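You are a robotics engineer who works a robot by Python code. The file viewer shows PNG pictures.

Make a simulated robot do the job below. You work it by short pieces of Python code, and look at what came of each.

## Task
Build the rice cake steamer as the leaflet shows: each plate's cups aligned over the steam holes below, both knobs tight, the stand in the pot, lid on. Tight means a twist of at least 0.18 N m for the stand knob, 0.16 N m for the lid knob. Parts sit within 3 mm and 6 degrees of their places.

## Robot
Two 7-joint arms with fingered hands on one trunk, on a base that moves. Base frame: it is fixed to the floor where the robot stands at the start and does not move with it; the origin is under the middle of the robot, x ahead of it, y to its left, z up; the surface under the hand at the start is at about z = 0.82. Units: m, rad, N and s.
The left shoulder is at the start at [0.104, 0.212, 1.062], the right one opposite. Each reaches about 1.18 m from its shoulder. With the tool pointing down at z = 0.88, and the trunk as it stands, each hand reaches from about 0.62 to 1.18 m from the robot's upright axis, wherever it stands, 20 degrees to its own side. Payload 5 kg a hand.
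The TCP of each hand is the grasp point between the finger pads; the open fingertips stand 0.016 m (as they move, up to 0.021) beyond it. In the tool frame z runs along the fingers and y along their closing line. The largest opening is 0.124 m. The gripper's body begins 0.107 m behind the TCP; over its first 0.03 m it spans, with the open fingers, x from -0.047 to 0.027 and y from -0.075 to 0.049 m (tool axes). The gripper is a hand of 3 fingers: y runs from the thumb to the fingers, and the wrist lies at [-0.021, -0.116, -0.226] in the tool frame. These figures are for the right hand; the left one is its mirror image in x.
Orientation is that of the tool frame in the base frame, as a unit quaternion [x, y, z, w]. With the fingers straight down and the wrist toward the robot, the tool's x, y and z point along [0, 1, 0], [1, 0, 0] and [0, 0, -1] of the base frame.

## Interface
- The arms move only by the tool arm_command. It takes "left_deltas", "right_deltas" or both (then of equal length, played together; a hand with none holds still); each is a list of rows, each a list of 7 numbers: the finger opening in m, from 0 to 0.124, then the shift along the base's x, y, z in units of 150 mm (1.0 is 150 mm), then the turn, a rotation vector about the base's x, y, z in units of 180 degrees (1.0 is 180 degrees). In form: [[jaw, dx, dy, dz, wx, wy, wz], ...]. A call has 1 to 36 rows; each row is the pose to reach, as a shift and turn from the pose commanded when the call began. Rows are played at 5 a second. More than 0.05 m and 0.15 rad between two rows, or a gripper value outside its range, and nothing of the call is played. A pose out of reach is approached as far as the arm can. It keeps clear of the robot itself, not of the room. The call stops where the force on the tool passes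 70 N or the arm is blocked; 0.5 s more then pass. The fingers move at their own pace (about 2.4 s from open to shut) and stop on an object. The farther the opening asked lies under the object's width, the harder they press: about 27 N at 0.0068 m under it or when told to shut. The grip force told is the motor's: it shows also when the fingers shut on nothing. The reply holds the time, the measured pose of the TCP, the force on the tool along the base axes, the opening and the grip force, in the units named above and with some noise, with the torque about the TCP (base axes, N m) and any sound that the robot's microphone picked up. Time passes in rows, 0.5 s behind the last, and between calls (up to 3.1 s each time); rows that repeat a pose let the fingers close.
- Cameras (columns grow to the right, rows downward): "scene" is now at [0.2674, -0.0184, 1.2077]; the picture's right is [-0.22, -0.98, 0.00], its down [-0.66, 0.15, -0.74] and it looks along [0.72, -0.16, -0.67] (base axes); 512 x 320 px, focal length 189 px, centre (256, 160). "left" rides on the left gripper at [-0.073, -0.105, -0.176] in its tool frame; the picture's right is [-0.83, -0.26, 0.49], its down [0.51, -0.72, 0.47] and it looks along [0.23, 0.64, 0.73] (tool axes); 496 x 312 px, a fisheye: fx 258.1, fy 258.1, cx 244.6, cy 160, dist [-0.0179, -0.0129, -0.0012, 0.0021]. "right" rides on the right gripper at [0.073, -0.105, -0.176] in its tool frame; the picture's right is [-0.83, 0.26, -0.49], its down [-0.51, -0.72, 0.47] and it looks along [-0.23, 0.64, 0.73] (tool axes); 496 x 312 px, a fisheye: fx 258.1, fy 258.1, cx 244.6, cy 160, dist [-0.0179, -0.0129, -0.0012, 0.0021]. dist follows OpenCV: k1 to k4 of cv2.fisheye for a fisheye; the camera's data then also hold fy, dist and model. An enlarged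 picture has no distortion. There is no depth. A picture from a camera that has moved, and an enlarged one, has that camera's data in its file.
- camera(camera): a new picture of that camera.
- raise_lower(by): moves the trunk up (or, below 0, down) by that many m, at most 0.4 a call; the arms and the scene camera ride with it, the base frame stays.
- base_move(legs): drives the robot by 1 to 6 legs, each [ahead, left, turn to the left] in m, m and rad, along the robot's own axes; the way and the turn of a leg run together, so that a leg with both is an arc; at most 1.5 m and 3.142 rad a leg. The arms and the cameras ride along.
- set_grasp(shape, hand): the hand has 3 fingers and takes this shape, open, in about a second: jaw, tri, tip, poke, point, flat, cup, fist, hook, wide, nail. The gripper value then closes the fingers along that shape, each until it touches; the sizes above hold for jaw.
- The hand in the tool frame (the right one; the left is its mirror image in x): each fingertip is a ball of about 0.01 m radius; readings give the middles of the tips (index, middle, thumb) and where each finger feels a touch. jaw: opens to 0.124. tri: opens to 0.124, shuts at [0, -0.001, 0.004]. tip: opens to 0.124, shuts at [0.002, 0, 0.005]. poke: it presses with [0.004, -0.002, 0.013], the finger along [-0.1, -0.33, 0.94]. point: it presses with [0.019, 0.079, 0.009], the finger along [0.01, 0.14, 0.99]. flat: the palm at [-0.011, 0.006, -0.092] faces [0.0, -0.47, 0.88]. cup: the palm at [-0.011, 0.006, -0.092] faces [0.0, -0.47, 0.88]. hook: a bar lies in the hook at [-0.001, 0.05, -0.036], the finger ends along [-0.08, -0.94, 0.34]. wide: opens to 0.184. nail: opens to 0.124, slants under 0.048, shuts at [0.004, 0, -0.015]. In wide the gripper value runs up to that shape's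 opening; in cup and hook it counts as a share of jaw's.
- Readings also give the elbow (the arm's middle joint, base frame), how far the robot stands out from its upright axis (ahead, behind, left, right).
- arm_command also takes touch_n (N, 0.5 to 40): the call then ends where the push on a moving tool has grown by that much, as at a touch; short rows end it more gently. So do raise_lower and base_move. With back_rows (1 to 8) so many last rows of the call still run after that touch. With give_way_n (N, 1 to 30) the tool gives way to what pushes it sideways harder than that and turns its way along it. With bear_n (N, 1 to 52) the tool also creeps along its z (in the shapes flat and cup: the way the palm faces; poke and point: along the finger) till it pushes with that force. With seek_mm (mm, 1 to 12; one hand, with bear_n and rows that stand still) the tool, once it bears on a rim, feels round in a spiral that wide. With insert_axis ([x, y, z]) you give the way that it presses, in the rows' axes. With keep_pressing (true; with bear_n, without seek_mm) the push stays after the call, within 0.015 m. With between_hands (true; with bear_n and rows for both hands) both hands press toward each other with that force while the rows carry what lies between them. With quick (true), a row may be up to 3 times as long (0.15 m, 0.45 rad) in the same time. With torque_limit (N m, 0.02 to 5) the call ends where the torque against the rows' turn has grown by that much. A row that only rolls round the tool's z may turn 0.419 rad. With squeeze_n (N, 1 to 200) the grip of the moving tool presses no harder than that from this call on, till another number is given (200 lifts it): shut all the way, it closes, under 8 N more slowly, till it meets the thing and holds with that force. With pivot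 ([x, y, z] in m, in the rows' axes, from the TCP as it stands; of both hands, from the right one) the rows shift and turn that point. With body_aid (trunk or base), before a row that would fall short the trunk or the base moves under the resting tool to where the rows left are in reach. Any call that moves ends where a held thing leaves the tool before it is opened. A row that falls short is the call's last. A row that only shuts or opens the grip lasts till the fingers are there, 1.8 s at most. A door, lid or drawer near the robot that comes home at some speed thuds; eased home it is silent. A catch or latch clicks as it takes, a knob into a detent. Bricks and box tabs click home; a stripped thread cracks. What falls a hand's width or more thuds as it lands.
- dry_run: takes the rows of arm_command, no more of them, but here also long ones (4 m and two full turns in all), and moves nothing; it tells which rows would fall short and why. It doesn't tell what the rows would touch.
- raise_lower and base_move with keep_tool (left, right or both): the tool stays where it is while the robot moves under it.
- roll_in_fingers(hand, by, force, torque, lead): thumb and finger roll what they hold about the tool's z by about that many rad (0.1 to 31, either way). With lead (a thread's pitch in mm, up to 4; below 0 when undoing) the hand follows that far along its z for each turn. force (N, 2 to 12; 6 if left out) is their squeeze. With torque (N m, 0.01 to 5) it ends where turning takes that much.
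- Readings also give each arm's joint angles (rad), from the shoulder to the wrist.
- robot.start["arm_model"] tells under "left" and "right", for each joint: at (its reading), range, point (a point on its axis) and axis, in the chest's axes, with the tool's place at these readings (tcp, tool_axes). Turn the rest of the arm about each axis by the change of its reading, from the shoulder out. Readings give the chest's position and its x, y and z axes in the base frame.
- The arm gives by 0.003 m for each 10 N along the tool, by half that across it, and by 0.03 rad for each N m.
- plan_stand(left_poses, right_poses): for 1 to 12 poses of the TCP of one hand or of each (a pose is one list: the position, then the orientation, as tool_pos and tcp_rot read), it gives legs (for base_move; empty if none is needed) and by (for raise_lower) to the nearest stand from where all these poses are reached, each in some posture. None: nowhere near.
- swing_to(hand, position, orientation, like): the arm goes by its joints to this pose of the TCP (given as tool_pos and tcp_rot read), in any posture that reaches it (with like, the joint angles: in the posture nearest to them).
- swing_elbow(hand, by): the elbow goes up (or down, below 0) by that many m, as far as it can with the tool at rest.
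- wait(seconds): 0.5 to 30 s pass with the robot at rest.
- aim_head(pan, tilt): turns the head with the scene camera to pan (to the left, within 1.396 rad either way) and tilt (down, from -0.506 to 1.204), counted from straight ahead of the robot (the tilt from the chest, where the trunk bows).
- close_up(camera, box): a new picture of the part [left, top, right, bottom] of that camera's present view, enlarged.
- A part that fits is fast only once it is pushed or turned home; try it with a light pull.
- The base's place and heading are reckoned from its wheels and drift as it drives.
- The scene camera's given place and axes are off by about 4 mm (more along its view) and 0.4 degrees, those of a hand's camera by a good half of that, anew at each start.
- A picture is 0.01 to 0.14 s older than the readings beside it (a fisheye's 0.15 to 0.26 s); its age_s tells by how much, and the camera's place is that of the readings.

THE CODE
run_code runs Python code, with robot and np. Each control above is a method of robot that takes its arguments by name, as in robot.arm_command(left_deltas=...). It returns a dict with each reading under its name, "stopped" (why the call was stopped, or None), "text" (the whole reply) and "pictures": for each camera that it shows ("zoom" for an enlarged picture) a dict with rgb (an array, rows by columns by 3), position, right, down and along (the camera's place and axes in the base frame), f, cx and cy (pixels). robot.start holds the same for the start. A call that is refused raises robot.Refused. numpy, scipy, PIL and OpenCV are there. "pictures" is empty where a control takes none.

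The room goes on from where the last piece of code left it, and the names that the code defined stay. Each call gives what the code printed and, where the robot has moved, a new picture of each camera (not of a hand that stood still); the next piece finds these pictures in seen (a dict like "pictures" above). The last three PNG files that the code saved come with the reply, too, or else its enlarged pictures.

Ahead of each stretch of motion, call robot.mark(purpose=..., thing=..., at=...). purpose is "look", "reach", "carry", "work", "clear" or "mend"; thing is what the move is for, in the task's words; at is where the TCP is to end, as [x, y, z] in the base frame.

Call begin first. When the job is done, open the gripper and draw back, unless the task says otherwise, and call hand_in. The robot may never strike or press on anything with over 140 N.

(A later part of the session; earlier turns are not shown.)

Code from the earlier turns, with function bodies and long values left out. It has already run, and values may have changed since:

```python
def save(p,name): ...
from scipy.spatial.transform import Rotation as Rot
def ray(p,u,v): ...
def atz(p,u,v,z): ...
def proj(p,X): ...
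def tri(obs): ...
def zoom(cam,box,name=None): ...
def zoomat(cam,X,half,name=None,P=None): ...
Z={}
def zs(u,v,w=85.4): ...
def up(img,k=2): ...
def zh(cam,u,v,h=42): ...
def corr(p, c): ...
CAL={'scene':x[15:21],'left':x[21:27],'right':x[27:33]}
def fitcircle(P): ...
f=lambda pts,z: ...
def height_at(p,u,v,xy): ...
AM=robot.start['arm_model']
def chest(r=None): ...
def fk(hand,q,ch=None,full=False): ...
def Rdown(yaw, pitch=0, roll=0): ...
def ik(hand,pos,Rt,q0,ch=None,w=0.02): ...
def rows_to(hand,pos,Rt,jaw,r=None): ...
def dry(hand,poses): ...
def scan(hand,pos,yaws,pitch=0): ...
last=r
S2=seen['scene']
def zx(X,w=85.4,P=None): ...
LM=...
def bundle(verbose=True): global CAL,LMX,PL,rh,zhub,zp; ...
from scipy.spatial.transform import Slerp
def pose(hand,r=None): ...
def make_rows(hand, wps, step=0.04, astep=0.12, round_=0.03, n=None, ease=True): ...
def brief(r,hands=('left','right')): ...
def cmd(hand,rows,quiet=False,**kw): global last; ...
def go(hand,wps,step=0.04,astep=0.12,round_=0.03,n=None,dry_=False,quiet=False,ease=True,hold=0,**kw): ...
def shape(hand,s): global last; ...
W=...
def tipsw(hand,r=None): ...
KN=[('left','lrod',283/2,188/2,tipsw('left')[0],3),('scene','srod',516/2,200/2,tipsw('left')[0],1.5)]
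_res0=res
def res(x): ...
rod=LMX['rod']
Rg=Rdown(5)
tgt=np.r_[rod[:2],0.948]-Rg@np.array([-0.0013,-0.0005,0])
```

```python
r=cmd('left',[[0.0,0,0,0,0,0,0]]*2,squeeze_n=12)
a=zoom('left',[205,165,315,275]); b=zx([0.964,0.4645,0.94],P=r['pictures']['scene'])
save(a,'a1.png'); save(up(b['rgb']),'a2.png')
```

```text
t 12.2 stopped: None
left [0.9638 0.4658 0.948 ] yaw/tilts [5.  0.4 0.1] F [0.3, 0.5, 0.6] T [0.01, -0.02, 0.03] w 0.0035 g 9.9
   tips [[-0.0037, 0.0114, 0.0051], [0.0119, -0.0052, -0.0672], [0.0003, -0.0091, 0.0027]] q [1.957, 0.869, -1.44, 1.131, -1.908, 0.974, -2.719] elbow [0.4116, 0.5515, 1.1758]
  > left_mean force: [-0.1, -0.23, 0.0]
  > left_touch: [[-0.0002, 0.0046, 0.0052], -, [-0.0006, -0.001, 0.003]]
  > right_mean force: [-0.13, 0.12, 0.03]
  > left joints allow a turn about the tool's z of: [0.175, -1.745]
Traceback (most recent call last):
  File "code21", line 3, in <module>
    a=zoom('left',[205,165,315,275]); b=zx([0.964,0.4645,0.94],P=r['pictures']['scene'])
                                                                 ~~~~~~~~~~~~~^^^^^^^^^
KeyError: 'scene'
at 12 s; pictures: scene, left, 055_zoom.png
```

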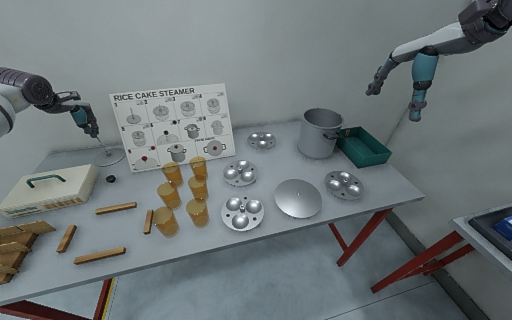

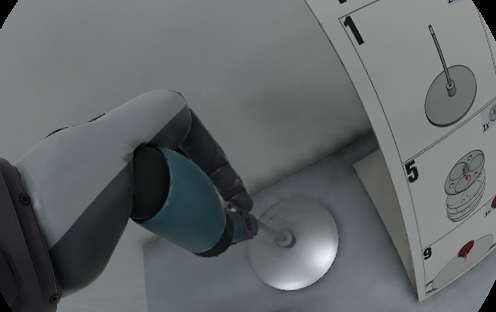

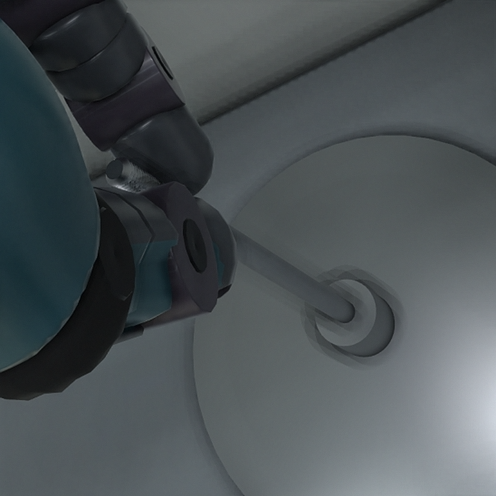

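```python
SP=np.array([0.76,-0.24])
robot.mark(purpose='carry',thing='stand',at=[0.76,-0.24,0.948])
p0,_=pose('left')
r=go('left',[(p0+[0,0,0.02],None,0.0)],step=0.007,ease=False,hold=2,squeeze_n=16)
ok=r['left_gripper_width']>0.0015 and r['stopped'] is None
a=zoom('left',[205,165,345,305]); save(a,'a1.png')
W=[(p0+[-0.02,0,0.10],Rdown(5)),([0.75,0.42,1.085],Rdown(2)),([0.73,0.0,1.085],Rdown(-18)),([SP[0],SP[1],1.06],Rdown(-30)),([SP[0],SP[1],0.962],Rdown(-30))]
rows=go('left',W,step=0.034,round_=0.04,dry_=True)
```

```text
t 13.3 stopped: None
left [0.9637 0.4657 0.9677] yaw/tilts [5.  0.4 0.1] F [0.2, 0.5, -2.7] T [0.0, -0.02, -0.02] w 0.0015 g 16.1
   tips [[-0.0038, 0.0101, 0.0051], [0.0122, -0.0036, -0.0707], [0.0017, -0.0099, 0.003]] q [1.977, 0.871, -1.431, 1.134, -1.901, 1.002, -2.728] elbow [0.4108, 0.5564, 1.1824]
  > left_mean force: [0.19, -0.09, -1.89]
  > left_touch: [[0.0009, 0.0044, 0.0058], -, [0.0008, -0.0011, 0.0026]]
  > right_mean force: [0.13, -0.1, 0.17]
  > left joints allow a turn about the tool's z of: [0.175, -1.745]
33 rows: every row is in reach
left fingertips at the last pose, as now bent (base frame): [[0.766, -0.247, 0.959], [0.763, -0.227, 1.035], [0.753, -0.234, 0.96]]
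at 13 s; pictures: scene, left, a1.png
```

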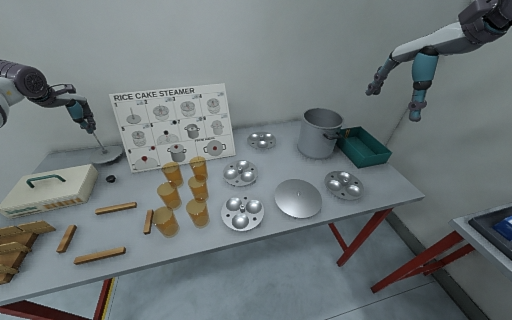

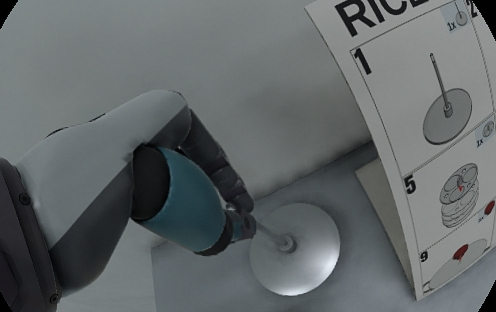

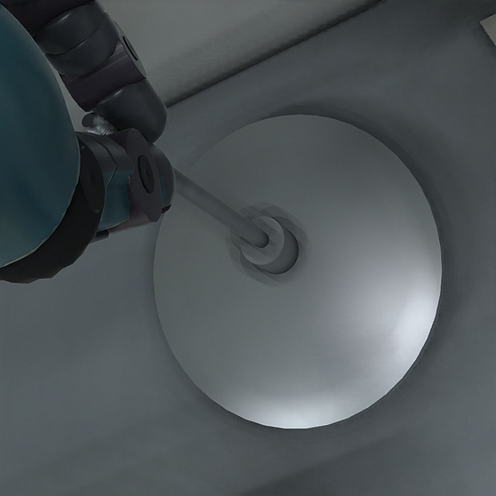

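```python
pc=corr(a,CAL['left']); pp,RR=pose('left')
X=atz(pc,262,240,pp[2]-0.1014); print(X,RR.T@(X-pp))
pts=[(302,114),(442,270),(300,429),(153,265),(400,165),(400,385),(195,380)]
print(fitcircle([atz(pc,u,v,0.8225+0.0197) for u,v in pts]))
r=robot.camera(camera='left'); print(r['text'])
b=zx([0.964,0.4645,0.90],100); save(up(b['rgb']),'a2.png')
```

```text
[0.9589 0.4687 0.8663] [ 0.0032 -0.0038  0.1014]
(array([0.9575, 0.4692]), np.float64(0.05962190961087792), np.float64(0.0006011961590264431))
taken
at 13 s; pictures: a2.png
```

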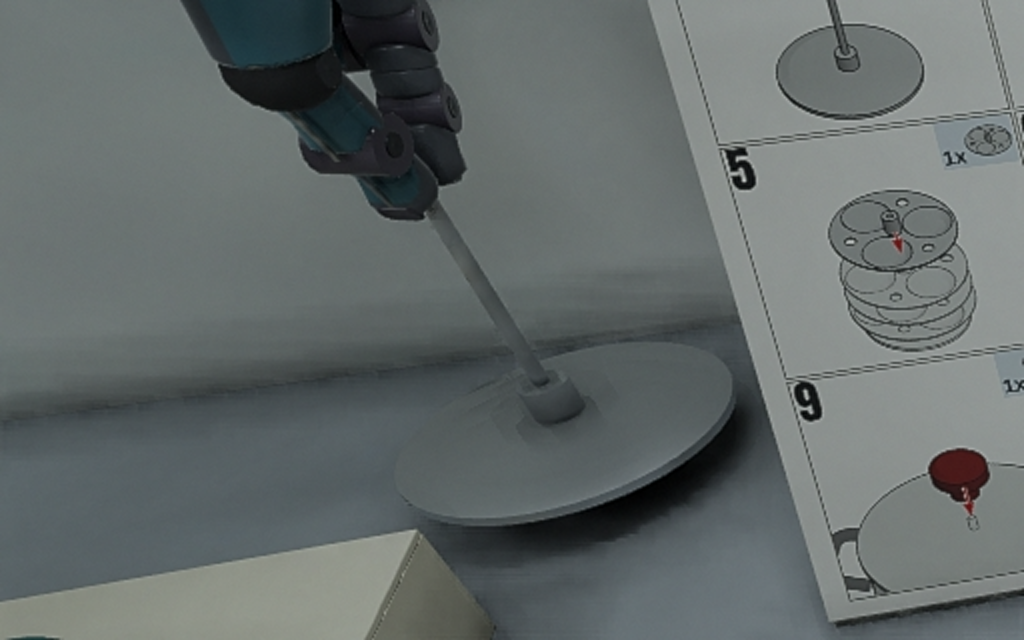

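```python
r=go('left',[(p0+[-0.015,0,0.10],Rdown(5)),([0.77,0.42,1.085],Rdown(2))],step=0.03,round_=0.04,squeeze_n=12)
t=r.get('left_touch'); 
if r['stopped'] is None and r['left_gripper_width']>0.0008 and r['left_force'][2]<-0.7:
    r=go('left',[([0.735,0.3,1.085],Rdown(-4)),([0.73,0.0,1.085],Rdown(-18)),([SP[0],SP[1],1.05],Rdown(-30)),([SP[0],SP[1],0.962],Rdown(-30))],step=0.034,round_=0.04)
```

```text
t 16.2 stopped: stopped in row 11 (left hand): the held thing left the tool; the commanded pose is now the measured one
left [0.7728 0.4218 1.0881] yaw/tilts [ 1.9 -0.3 -0.2] F [-0.5, 0.1, 0.3] T [-0.03, 0.01, 0.0] w 0.0 g 6.3
   tips [[-0.0033, 0.0089, 0.0061], [0.0117, -0.0049, -0.0566], [0.0005, -0.008, 0.0032]] q [2.11, 1.222, -1.4, 1.801, -1.895, 1.232, -2.491] elbow [0.274, 0.6499, 1.2238]
  > left joints allow a turn about the tool's z of: [0.349, -5.76]
  > stopped in row 11 (left hand): the held thing left the tool; the commanded pose is now the measured one
at 16 s; pictures: scene, left
```

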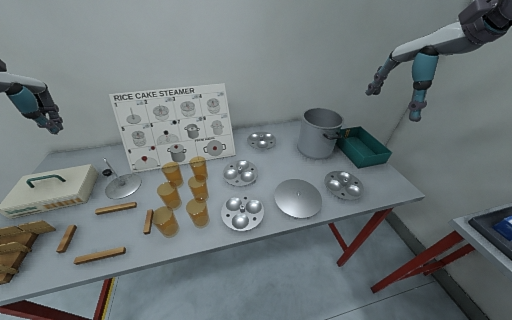

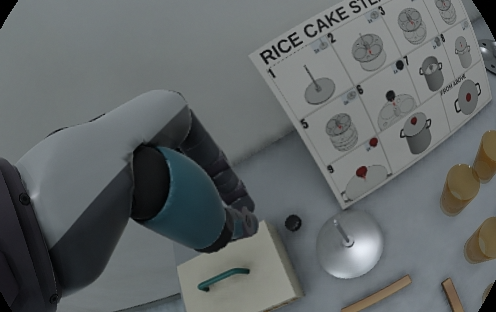

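```python
print(last['text'])
Z['s3']=zx([0.78,0.36,0.86],110); save(up(Z['s3']['rgb']),'a1.png')
Z['l3']=zoom('left',[270,180,400,310]); save(up(Z['l3']['rgb']),'a2.png')
d=np.abs(seen['scene']['rgb'].astype(int)-S2['rgb'].astype(int)).max(2); save(up(np.clip(d*4,0,255).astype(np.uint8)),'a3.png')
```

```text
time: 16.2
left_tool_pos: [0.7728, 0.4218, 1.0881]
left_tcp_rot: [0.695, 0.719, 0.001, 0.003]
left_force: [-0.5, 0.1, 0.3]
left_ft_torque: [-0.03, 0.01, 0.0]
left_gripper_width: 0.0
left_grasp_force: 6.3
left_shape: tip
left_fingertips: [[-0.0033, 0.0089, 0.0061], [0.0117, -0.0049, -0.0566], [0.0005, -0.008, 0.0032]]
left_joint angles: [2.11, 1.222, -1.4, 1.801, -1.895, 1.232, -2.491]
left_elbow: [0.274, 0.6499, 1.2238]
right_tool_pos: [0.5837, -0.4486, 1.163]
right_tcp_rot: [0.707, 0.707, -0.001, 0.0]
right_force: [0.5, 0.6, -0.6]
right_ft_torque: [0.0, 0.0, -0.03]
right_gripper_width: 0.1234
right_grasp_force: 0.1
right_shape: jaw
right_fingertips: [[0.0086, 0.0712, 0.0047], [-0.0159, 0.0721, 0.0048], [-0.0003, -0.0718, 0.0023]]
right_joint angles: [1.3, 1.525, -0.346, 2.154, -1.719, 1.429, -2.536]
right_elbow: [0.1231, -0.6891, 1.2131]
left joints allow a turn about the tool's z of: [0.349, -5.76]
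trunk travel left (down, up): [-0.409, 0.155]
robot x, y, heading: [0.001, -0.0022, -0.001]
stands out: [0.825, 0.268, 0.732, 0.771]
chest position: [0.0595, -0.0, 1.2243]
chest axes: [[0.8737, 0.0, -0.4865], [0.0, 1.0, 0.0], [0.4865, 0.0, 0.8737]]
head pan, tilt: [-0.222, 0.74]
stopped in row 11 (left hand): the held thing left the tool; the commanded pose is now the measured one
at 16 s; pictures: a1.png, a2.png, a3.png
```

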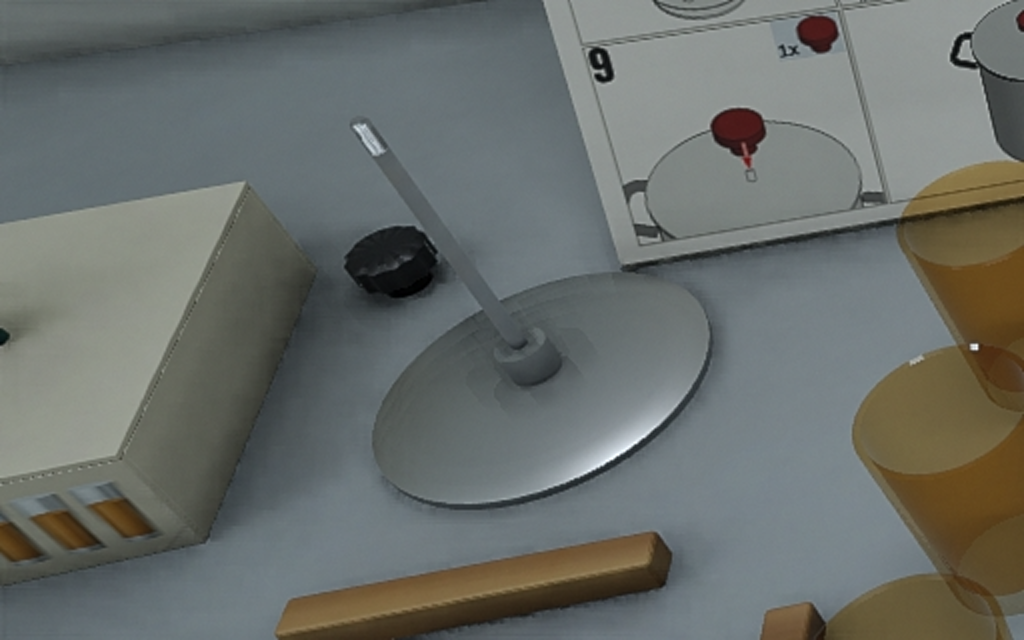

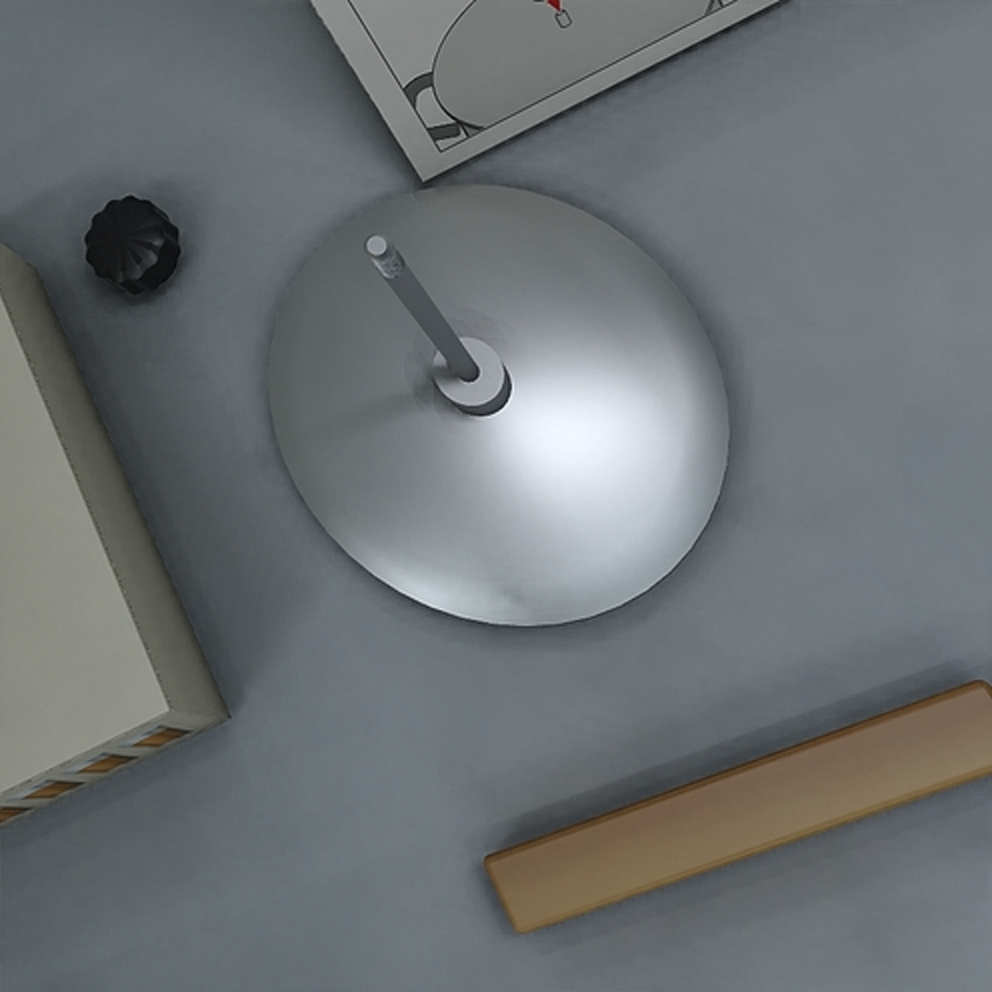

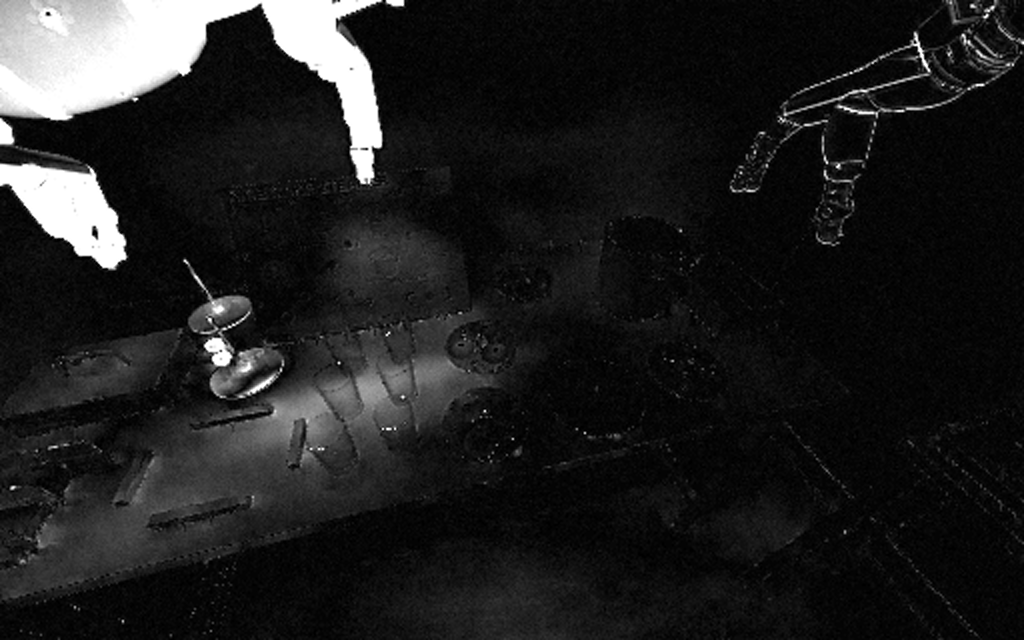

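```python
LM['rod3']=[('scene','s3',360/2,122/2),('left','l3',377/2,245/2)]
LM['collar3']=[('scene','s3',520/2,344/2),('left','l3',470/2,372/2)]
LM['knob3']=[('scene','s3',388/2,248/2),('left','l3',132/2,238/2)]
LM['leafc']+=[('scene','s3',622/2,270/2)]
LM['boxb']+=[('scene','s3',315/2,272/2)]
LM['boxb2']=[('scene','s3',207/2,541/2),('left','l3',231/2,717/2)]
bundle()
def Rside(az,p,hand='left'):
    az=np.radians(az); p=np.radians(p)
    z=np.array([np.cos(p)*np.cos(az),np.cos(p)*np.sin(az),-np.sin(p)]); y=np.array([-np.sin(az),np.cos(az),0])*(1 if hand=='left' else -1)
    return np.c_[np.cross(y,z),y,z]
def ikinfo(hand,pos,R,q0=None):
    q0=last[hand+'_joint angles'] if q0 is None else q0
    s=ik(hand,np.array(pos),R,q0); pts=fk(hand,s[0],full=True)[2]
    return f"{'ok' if s[1]<0.003 and s[2]<0.02 else 'NO'} m={s[3].min():.2f} j{s[3].argmin()} q={np.round(s[0],2)} elbow={np.round(pts[3],2)} w={np.round(pts[5],2)}"
for pt in [0,15,30]:
  for az in [-10,-30,-50,-70]: print('pick',az,pt,ikinfo('left',[0.78,0.345,0.94],Rside(az,pt)))
  for az in [-50,-70,-90]: print('place',az,pt,ikinfo('left',[0.76,-0.24,0.94],Rside(az,pt)))
```

```text
rms 0.4713223208815005 1.3170109931185792
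A [ 0.5689 -0.0539] 99.5 [0.0013 0.001 ]
B [ 0.7437 -0.0739] 36.6 [0.0014 0.0009]
C [ 0.935  -0.2089] 110.9 [0.0016 0.0009]
D [ 0.5991 -0.4429] 26.1 [0.0016 0.0011]
zp,zhub,rh [0.8293 0.8536 0.05  ] [0.0012 0.0012 0.0001]
[[ 0.0003  0.0024 -0.0054  0.0006  0.0036 -0.0051]
 [ 0.0018 -0.001   0.0009 -0.0014  0.0021 -0.0007]
 [-0.0001 -0.0022  0.0031  0.0038 -0.0006  0.0023]]
rod [0.9645 0.4648 0.9628] [0.001  0.0008 0.0012]
leafc [0.8425 0.3514 0.8162] [0.0036 0.0022 0.0029]
boxb [0.8629 0.4756 0.8211] [0.0032 0.0025 0.0025]
boxt [0.8634 0.4758 0.8728] [0.0033 0.0026 0.0022]
stud [ 0.5836 -0.2535  0.8491] [0.0015 0.001  0.0014]
trayc [ 0.6664 -0.5525  0.8226] [0.0029 0.0031 0.0027]
collar [0.9644 0.4641 0.8467] [0.0011 0.0008 0.0012]
rod3 [0.7734 0.3606 0.9631] [0.0011 0.0008 0.0013]
collar3 [0.7727 0.3605 0.8466] [0.0013 0.0009 0.0015]
knob3 [0.8515 0.4362 0.8381] [0.0015 0.0011 0.0018]
boxb2 [0.7199 0.4639 0.8205] [0.0012 0.001  0.0016]
pick -10 0 NO m=0.00 j4 q=[ 0.7  -0.4   0.53  1.99 -2.86  0.4  -2.27] elbow=[0.19 0.04 0.78] w=[0.53 0.3  0.9 ]
pick -30 0 ok m=0.17 j4 q=[ 0.59 -0.04  0.36  2.   -2.69  0.56 -2.02] elbow=[0.15 0.21 0.74] w=[0.53 0.36 0.92]
pick -50 0 ok m=0.63 j3 q=[ 1.45  1.29 -1.5   1.88 -1.08 -0.61 -2.31] elbow=[0.22 0.66 1.12] w=[0.55 0.44 0.92]
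pick -70 0 ok m=0.84 j3 q=[ 1.64  1.27 -1.67  1.68 -2.   -0.51 -1.37] elbow=[0.23 0.66 1.14] w=[0.59 0.52 0.92]
place -50 0 NO m=0.00 j1 q=[ 0.55 -0.4  -0.3   1.72 -2.86  0.23 -2.21] elbow=[0.13 0.01 0.78] w=[ 0.55 -0.09  0.88]
place -70 0 ok m=0.00 j4 q=[ 0.69 -0.21 -0.41  1.76 -2.86  0.47 -1.94] elbow=[0.19 0.1  0.76] w=[ 0.57 -0.07  0.92]
place -90 0 ok m=0.60 j1 q=[ 1.02  0.2  -0.75  1.65 -2.24  0.33 -1.94] elbow=[0.33 0.28 0.81] w=[ 0.64 -0.01  0.92]
pick -10 15 NO m=0.00 j2 q=[ 2.45  0.74 -2.57  2.09 -2.86  1.57  0.63] elbow=[0.43 0.52 1.32] w=[0.56 0.23 1.01]
pick -30 15 ok m=0.00 j4 q=[ 0.7  -0.13  0.43  2.08 -2.86  0.91 -2.16] elbow=[0.2  0.16 0.75] w=[0.53 0.36 0.98]
pick -50 15 ok m=0.47 j4 q=[ 0.57  0.58  0.1   1.95 -2.39  0.64 -1.84] elbow=[0.14 0.48 0.82] w=[0.55 0.44 0.98]
pick -70 15 ok m=0.73 j2 q=[ 1.87  1.31 -1.84  1.75 -2.04 -0.25 -1.43] elbow=[0.23 0.67 1.17] w=[0.59 0.52 0.98]
place -50 15 NO m=0.00 j1 q=[ 0.58 -0.4  -0.25  1.78 -2.86  0.5  -2.32] elbow=[0.14 0.02 0.78] w=[ 0.56 -0.06  0.91]
place -70 15 NO m=0.00 j4 q=[ 0.68 -0.4  -0.25  1.81 -2.86  0.8  -2.31] elbow=[0.18 0.02 0.79] w=[ 0.58 -0.06  0.97]
place -90 15 ok m=0.35 j4 q=[ 1.14  0.26 -0.84  1.72 -2.51  0.57 -1.7 ] elbow=[0.37 0.31 0.85] w=[ 0.64 -0.02  0.98]
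pick -10 30 ok m=0.00 j4 q=[ 2.45  0.9  -2.48  2.11 -2.86  1.42  0.3 ] elbow=[0.38 0.57 1.3 ] w=[0.56 0.27 1.03]
pick -30 30 NO m=0.00 j4 q=[ 0.68  0.71 -0.07  2.09 -2.86  1.09 -1.33] elbow=[0.17 0.52 0.86] w=[0.55 0.38 1.05]
pick -50 30 ok m=0.03 j4 q=[ 1.1   1.28 -0.84  2.   -2.83  0.56 -0.84] elbow=[0.19 0.66 1.09] w=[0.56 0.43 1.03]
pick -70 30 ok m=0.70 j3 q=[ 1.66  1.34 -1.47  1.81 -1.67  0.14 -1.98] elbow=[0.21 0.67 1.16] w=[0.6  0.5  1.03]
place -50 30 ok m=0.00 j4 q=[ 2.1   0.15 -1.98  1.83 -2.86  1.39  0.02] elbow=[0.56 0.25 1.21] w=[ 0.54 -0.16  1.03]
place -70 30 NO m=0.00 j4 q=[ 2.18  0.26 -2.03  1.84 -2.86  0.95 -0.13] elbow=[0.55 0.3  1.25] w=[ 0.59 -0.1   1.06]
place -90 30 ok m=0.27 j4 q=[ 1.35  0.33 -1.03  1.75 -2.59  0.77 -1.54] elbow=[0.43 0.34 0.92] w=[ 0.64 -0.03  1.03]
at 16 s; pictures: none, as the robot has not moved
```

```python
GL=np.array([[0.5475,0.1727],[0.5608,0.0815],[0.6489,0.1747],[0.661,0.0798],[0.7486,0.172],[0.757,0.0795]])
POT=np.array([0.833,-0.437])
def d_cyl(P,c,r,zt):
    a=np.linalg.norm(P[:,:2]-c,axis=1)-r; b=P[:,2]-zt
    return np.where((a<0)&(b<0),np.maximum(a,b),np.hypot(np.maximum(a,0),np.maximum(b,0)))
def d_box(P,lo,hi):
    d=np.maximum(np.array(lo)-P,P-np.array(hi)); return np.where((d<0).all(1),d.max(1),np.linalg.norm(np.maximum(d,0),axis=1))
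LEAF=np.array([[0.85+0.14*t,y,0.82+0.27*t] for t in np.linspace(0,1,20) for y in np.linspace(-0.068,0.357,25)])
def obst(P):
    return {'glass':np.min([d_cyl(P,g,0.038,0.912) for g in GL],0),'pot':d_cyl(P,POT,0.086,0.983),'table':d_box(P,[0.47,-0.7,0.78],[1.08,1.0,0.82]),
      'box':d_box(P,[0.69,0.464,0.8],[0.87,0.76,0.875]),'boxh':d_box(P,[0.76,0.53,0.8],[0.80,0.68,0.905]),'wall':1.085-P[:,0],'leaf':np.linalg.norm(P[:,None]-LEAF[None],axis=2).min(1),'tray':d_box(P,[0.655,-0.71,0.8],[0.88,-0.545,0.89])}
def spheres(hand,q,ch=None):
    pos,R,pts,_=fk(hand,q,ch,True); s=1 if hand=='right' else -1
    P=[];r=[]
    for t in np.linspace(0,1,6): P.append(pts[2]+(pts[3]-pts[2])*t); r.append(0.07)
    for t in np.linspace(0,1,9): P.append(pts[3]+(pts[5]-pts[3])*t); r.append(0.07-0.02*t)
    for x,rr in [([-0.021,-0.116,-0.226],0.05),([-0.017,-0.07,-0.17],0.045),([-0.01,-0.03,-0.125],0.045),([-0.005,0.02,-0.11],0.033),([0.073,-0.105,-0.176],0.025),([0,-0.045,-0.06],0.02),([-0.016,0.045,-0.05],0.015),([0.012,0.045,-0.05],0.015)]:
        P.append(pos+R@(np.array(x)*[s,1,1])); r.append(rr)
    return np.array(P),np.array(r)
def dik(hand,q,pos,Rt,ch=None):
    rg=np.array(AM[hand]['range']); q=np.array(q,float)
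    for it in range(40):
        p,R,pts,ax=fk(hand,q,ch,True); e=np.r_[pos-p,0.3*Rot.from_matrix(Rt@R.T).as_rotvec()]
        if np.linalg.norm(e)<2e-4: break
        J=np.vstack([np.cross(ax,p-pts).T,0.3*ax.T]); free=np.ones(7,bool)
        for k in range(3):
            Jf=J*free; dq=Jf.T@np.linalg.solve(Jf@Jf.T+1e-4*np.eye(6),e)
            bad=((q+dq<rg[:,0]+.03)&(dq<0))|((q+dq>rg[:,1]-.03)&(dq>0))
            if not (bad&free).any(): break
            free&=~bad
        dq*=min(1,0.1/np.abs(dq).max()); q=np.clip(q+dq,rg[:,0]+.03,rg[:,1]-.03)
    return q,np.linalg.norm(e)
def sim(hand,wps,q=None,ch=None,label=''):
    q=np.array(last[hand+'_joint angles'] if q is None else q); rg=np.array(AM[hand]['range'])
    p,R=fk(hand,q,ch); U,_,Vt=np.linalg.svd(R); R=U@Vt
    for w in wps:
        p1=np.array(w[0],float); R1=w[1] if w[1] is not None else R
        n=int(max(np.linalg.norm(p1-p)/0.03,Rot.from_matrix(R1@R.T).magnitude()/0.1))+1
        sl=Slerp([0,1],Rot.from_matrix([R,R1])); cl={}; em=0; dqm=0; mg=9
        for t in np.linspace(0,1,n+1)[1:]:
            qn,e=dik(hand,q,p+(p1-p)*t,sl(t).as_matrix(),ch); dqm=max(dqm,np.abs(qn-q).max()); q=qn; em=max(em,e)
            m=np.minimum(q-rg[:,0],rg[:,1]-q)
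            if m.min()<mg: mg=m.min(); jm=m.argmin()
            P,r=spheres(hand,q,ch)
            for k,v in obst(P).items(): cl[k]=min(cl.get(k,9),(v-r).min())
        p,R=p1,R1
        print(label,np.round(p1,3),f'err {em:.4f} dq {dqm:.2f} margin {mg:.2f} j{jm}','elbow',np.round(fk(hand,q,ch,True)[2][3],2),'q',np.round(q,2),{k:round(float(v),3) for k,v in cl.items() if v<0.06})
    return q
rod=LMX['rod3']*0.5+LMX['collar3']*0.5
for pt,az0,az1 in [(20,-80,-105),(30,-80,-105),(30,-88,-115),(25,-70,-100)]:
    Rg=Rside(az0,pt); g=np.r_[rod[:2],0.935]; Rp=Rside(az1,pt)
    sim('left',[(g-Rg[:,2]*0.05+[0,0,0.03],Rg),(g,Rg),(g+[0,0,0.13],Rg),([0.76,-0.24,1.06],Rp),([0.76,-0.24,0.935],Rp)],label=str((pt,az0,az1))); print()
```

```text
(20, -80, -105) [0.765 0.407 0.982] err 0.0001 dq 0.40 margin 0.04 j6 elbow [0.17 0.66 1.06] q [ 0.9   1.23 -0.46  1.62 -0.8   0.57 -2.96] {}
(20, -80, -105) [0.773 0.361 0.935] err 0.0000 dq 0.03 margin 0.04 j6 elbow [0.19 0.64 1.03] q [ 0.91  1.15 -0.53  1.64 -0.87  0.49 -2.95] {'box': 0.048, 'boxh': 0.047}
(20, -80, -105) [0.773 0.361 1.065] err 0.0000 dq 0.06 margin 0.10 j6 elbow [0.19 0.66 1.1 ] q [ 1.12  1.28 -0.6   1.73 -0.96  0.52 -2.68] {}
(20, -80, -105) [ 0.76 -0.24  1.06] err 0.0000 dq 0.07 margin 0.38 j6 elbow [0.48 0.37 1.02] q [ 1.59  0.41 -1.12  1.68 -1.91  0.54 -1.88] {}
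(20, -80, -105) [ 0.76  -0.24   0.935] err 0.0000 dq 0.05 margin 0.80 j1 elbow [0.46 0.37 0.97] q [ 1.47  0.4  -1.2   1.58 -1.84  0.39 -2.08] {'glass': 0.005}

(30, -80, -105) [0.766 0.403 0.99 ] err 0.0001 dq 0.18 margin 0.04 j6 elbow [0.19 0.68 1.16] q [ 1.53  1.38 -1.2   1.68 -0.75  0.45 -2.96] {}
(30, -80, -105) [0.773 0.361 0.935] err 0.0000 dq 0.04 margin 0.03 j6 elbow [0.21 0.67 1.13] q [ 1.46  1.31 -1.21  1.69 -0.79  0.35 -2.97] {}
(30, -80, -105) [0.773 0.361 1.065] err 0.0000 dq 0.08 margin 0.11 j6 elbow [0.2  0.67 1.18] q [ 1.71  1.37 -1.26  1.76 -1.01  0.47 -2.61] {}
(30, -80, -105) [ 0.76 -0.24  1.06] err 0.0000 dq 0.07 margin 0.46 j6 elbow [0.52 0.39 1.14] q [ 1.9   0.46 -1.46  1.69 -1.93  0.47 -1.68] {}
(30, -80, -105) [ 0.76  -0.24   0.935] err 0.0000 dq 0.03 margin 0.82 j4 elbow [0.5  0.38 1.07] q [ 1.75  0.44 -1.52  1.61 -2.04  0.34 -1.71] {}

(30, -88, -115) [0.772 0.404 0.99 ] err 0.0001 dq 0.31 margin 0.03 j6 elbow [0.21 0.66 1.09] q [ 1.18  1.24 -0.7   1.56 -0.89  0.73 -2.97] {}
(30, -88, -115) [0.773 0.361 0.935] err 0.0000 dq 0.03 margin 0.03 j6 elbow [0.22 0.65 1.06] q [ 1.12  1.18 -0.71  1.59 -0.95  0.64 -2.97] {'boxh': 0.059}
(30, -88, -115) [0.773 0.361 1.065] err 0.0000 dq 0.05 margin 0.08 j6 elbow [0.22 0.66 1.11] q [ 1.31  1.25 -0.73  1.66 -1.03  0.73 -2.73] {}
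(30, -88, -115) [ 0.76 -0.24  1.06] err 0.0000 dq 0.05 margin 0.31 j6 elbow [0.5  0.35 1.05] q [ 1.68  0.37 -1.13  1.57 -1.64  0.72 -2.24] {}
(30, -88, -115) [ 0.76  -0.24   0.935] err 0.0000 dq 0.04 margin 0.58 j6 elbow [0.48 0.35 0.99] q [ 1.53  0.36 -1.16  1.5  -1.62  0.62 -2.43] {'glass': 0.03}

(25, -70, -100) [0.758 0.403 0.986] err 0.0002 dq 0.33 margin 0.13 j6 elbow [0.16 0.68 1.17] q [ 1.53  1.44 -1.29  1.8  -0.72  0.19 -2.87] {}
(25, -70, -100) [0.773 0.361 0.935] err 0.0000 dq 0.03 margin 0.13 j6 elbow [0.2  0.67 1.15] q [ 1.5   1.35 -1.34  1.78 -0.76  0.09 -2.87] {'box': 0.059}
(25, -70, -100) [0.773 0.361 1.065] err 0.0002 dq 0.18 margin 0.24 j6 elbow [0.18 0.68 1.22] q [ 2.18  1.42 -1.84  1.87 -1.22  0.19 -2.25] {}
(25, -70, -100) [ 0.76 -0.24  1.06] err 0.0001 dq 0.18 margin 0.52 j4 elbow [0.52 0.4  1.17] q [ 1.98  0.48 -1.61  1.74 -2.3   0.34 -1.17] {}
(25, -70, -100) [ 0.76  -0.24   0.935] err 0.0000 dq 0.05 margin 0.37 j4 elbow [0.5  0.39 1.08] q [ 1.76  0.45 -1.58  1.65 -2.49  0.27 -1.18] {'glass': 0.055}
at 16 s; pictures: none, as the robot has not moved
```

```python
Rg=Rside(-73,25); g=np.r_[rod[:2],0.936]
robot.mark(purpose='mend',thing='stand',at=[float(v) for v in g])
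shape('left','jaw')
pre=g-Rg[:,2]*0.04
W=[(pre+[0,0.012,0.055],Rside(-76,35),0.06),(pre,Rg,0.045)]
sim('left',W)
go('left',W,dry_=True)
r=go('left',W,astep=0.1,round_=0.02)
```

```text
t 17.3 stopped: None
left [0.773  0.4219 1.0883] yaw/tilts [ 1.9 -0.3 -0.2] F [-0.8, -0.3, 0.4] T [-0.02, 0.03, -0.03] w 0.1142 g 0.2
   tips [[-0.0069, 0.0661, 0.0047], [0.0155, 0.0686, 0.0052], [0.0002, -0.068, 0.0027]] q [2.11, 1.222, -1.4, 1.799, -1.895, 1.232, -2.492] elbow [0.274, 0.6499, 1.2238]
 [0.762 0.407 1.008] err 0.0001 dq 0.17 margin 0.37 j6 elbow [0.18 0.68 1.18] q [ 1.73  1.42 -1.38  1.76 -1.07  0.41 -2.63] {}
 [0.762 0.395 0.953] err 0.0001 dq 0.40 margin 0.03 j6 elbow [0.17 0.67 1.13] q [ 1.22  1.37 -0.97  1.74 -0.71  0.26 -2.97] {}
12 rows: every row is in reach
left fingertips at the last pose, as now bent (base frame): [[0.832, 0.41, 0.958], [0.83, 0.419, 0.936], [0.693, 0.372, 0.951]]
t 21.4 stopped: None
left [0.7614 0.3964 0.9548] yaw/tilts [  7.8 -15.5 -63.7] F [0.2, 1.2, 0.0] T [-0.03, -0.04, -0.02] w 0.0446 g 0.0
   tips [[-0.0086, 0.0309, 0.0048], [0.0142, 0.0323, 0.0055], [0.0005, -0.0338, 0.0043]] q [1.353, 1.391, -1.133, 1.744, -0.623, 0.239, -3.032] elbow [0.1751, 0.6808, 1.1449]
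  > left joints allow a turn about the tool's z of: [0.0, 0.0]
at 21 s; pictures: scene, left
```

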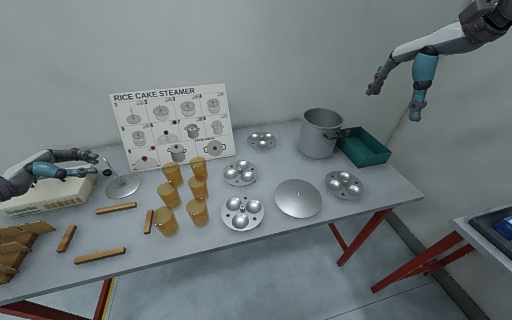

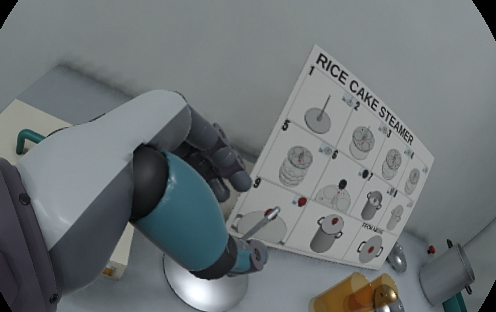

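```python
Z['l4']=zoom('left',[205,165,315,275]); Z['red2']=zoom('left',[411,229,451,269])
print(proj(corr(Z['l4'],CAL['left']),LMX['rod3']),proj(corr(Z['red2'],CAL['left']),[1.022,-0.635,0.84]))
save(np.hstack([Z['l4']['rgb'],Z['red2']['rgb']]),'a1.png')
go('left',[(g,Rg,0.03)],step=0.015,dry_=True)
r=go('left',[(g,Rg,0.03)],step=0.015)
pp,RR=pose('left'); print(RR.T@(np.r_[rod[:2],0.936]-pp))
```

```text
[[321.4815 192.4106]] [[214.2042 230.041 ]]
5 rows: every row is in reach
left fingertips at the last pose, as now bent (base frame): [[0.806, 0.361, 0.94], [0.805, 0.371, 0.918], [0.743, 0.347, 0.932]]
t 22.9 stopped: None
left [0.7727 0.3606 0.9335] yaw/tilts [  7.2 -15.1 -63.9] F [0.4, 0.8, -0.2] T [-0.04, 0.0, -0.02] w 0.0331 g 0.1
   tips [[-0.0076, 0.0236, 0.0042], [0.0158, 0.0262, 0.0041], [-0.0007, -0.0239, 0.0031]] q [1.223, 1.311, -0.986, 1.747, -0.908, 0.222, -2.803] elbow [0.1919, 0.6648, 1.1132]
  > left joints allow a turn about the tool's z of: [0.0, 0.0]
[-0.0023  0.0004 -0.0009]
at 23 s; pictures: scene, left, a1.png
```

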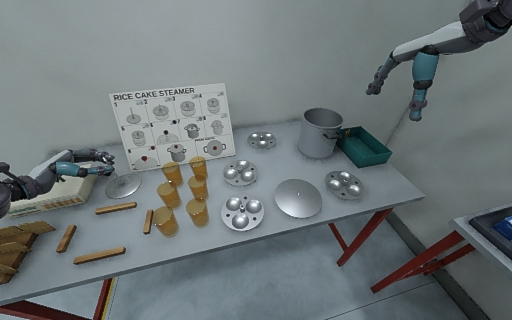

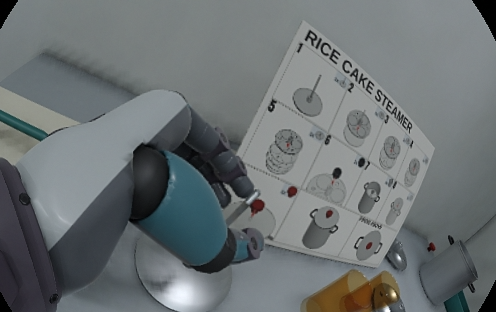

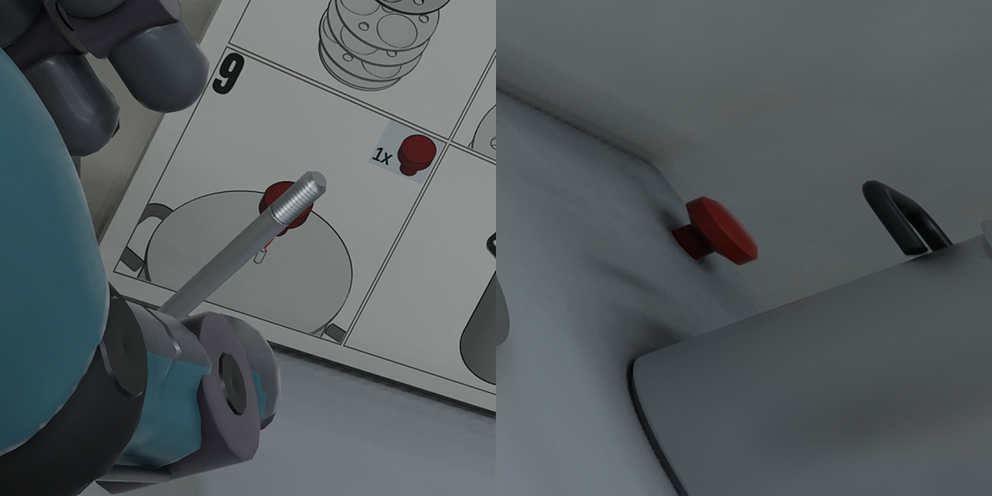

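```python
r=cmd('left',[[0.0,0,0,0,0,0,0]]*2,squeeze_n=14)
a=zoom('left',[195,160,305,270]); b=zx([0.773,0.36,0.90],100)
save(a,'a1.png'); save(up(b['rgb']),'a2.png')
```

```text
t 24.8 stopped: None
left [0.7725 0.3605 0.9334] yaw/tilts [  7.2 -15.1 -63.9] F [0.0, 0.5, 0.1] T [0.01, -0.01, 0.02] w 0.0 g 14.0
   tips [[-0.0081, 0.0063, 0.0035], [0.0159, 0.006, 0.0031], [0.0008, -0.0061, 0.0013]] q [1.225, 1.311, -0.988, 1.747, -0.909, 0.222, -2.803] elbow [0.1919, 0.6648, 1.1132]
  > left_mean force: [0.16, -0.22, -0.05]
  > right_mean force: [0.12, 0.09, 0.06]
  > left joints allow a turn about the tool's z of: [0.0, 0.0]
at 25 s; pictures: scene, left, a1.png, a2.png
```

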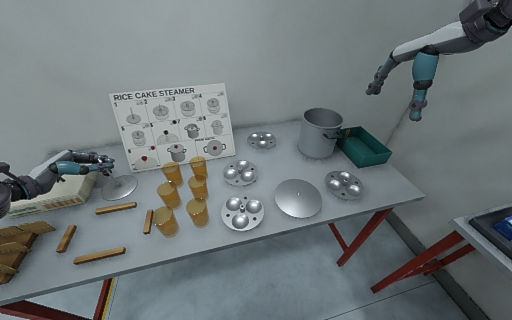

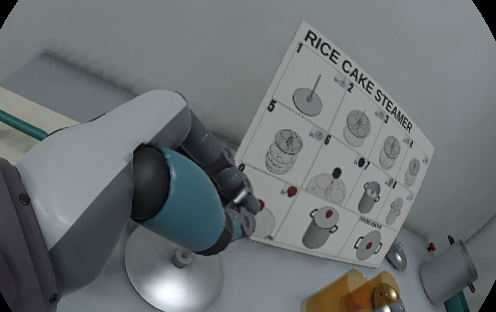

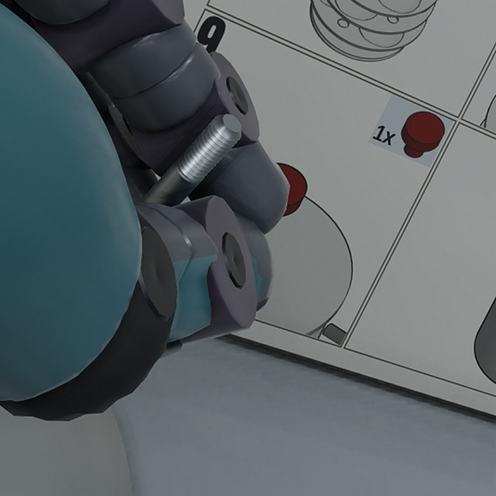

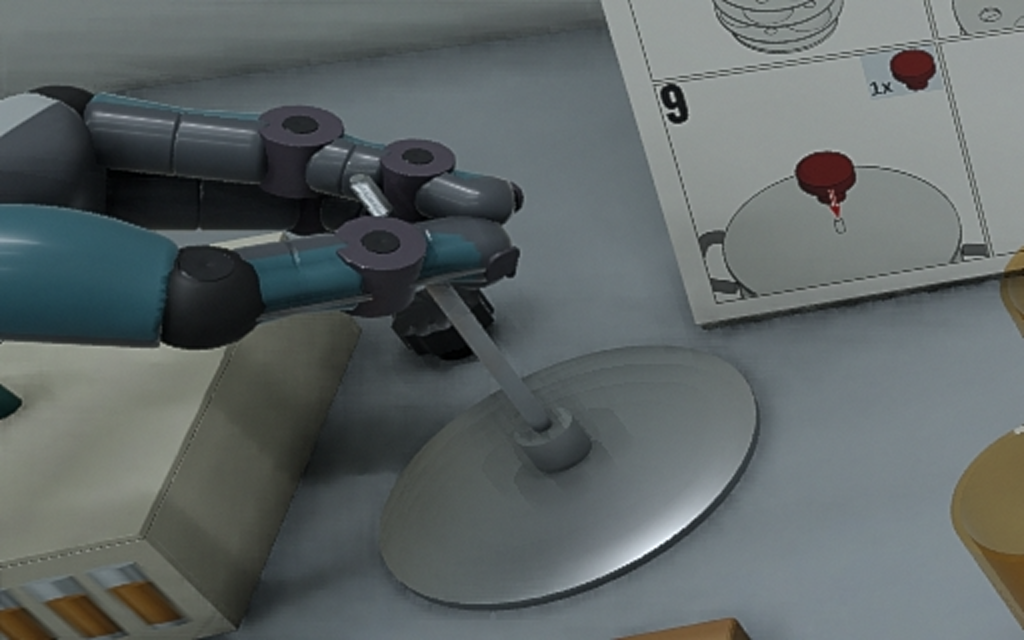

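```python
Z['s5']=b; Z['l5']=zoom('left',[120,202,230,312]); Z['l5b']=a
save(up(Z['l5']['rgb']),'a1.png')
pc=corr(b,CAL['scene'])
print('rodtop',tri([(pc,358/2,180/2),(corr(a,CAL['left']),231,125)]))
print('collar',atz(pc,543/2,425/2,0.8466),'top at z',atz(pc,358/2,180/2,0.963))
LM['red']=[('left','red',346,422),('left','red2',731-496,226)]
print('red',tri([(corr(Z['red'],CAL['left']),346,422),(corr(Z['red2'],CAL['left']),731-496,226)]))
```

```text
rodtop (array([0.7699, 0.374 , 0.963 ]), array([0.0003, 0.0003]))
collar [0.769  0.373  0.8466] top at z [0.7694 0.3738 0.963 ]
red (array([ 1.0157, -0.622 ,  0.8543]), array([0.0004, 0.0004]))
at 25 s; pictures: a1.png
```

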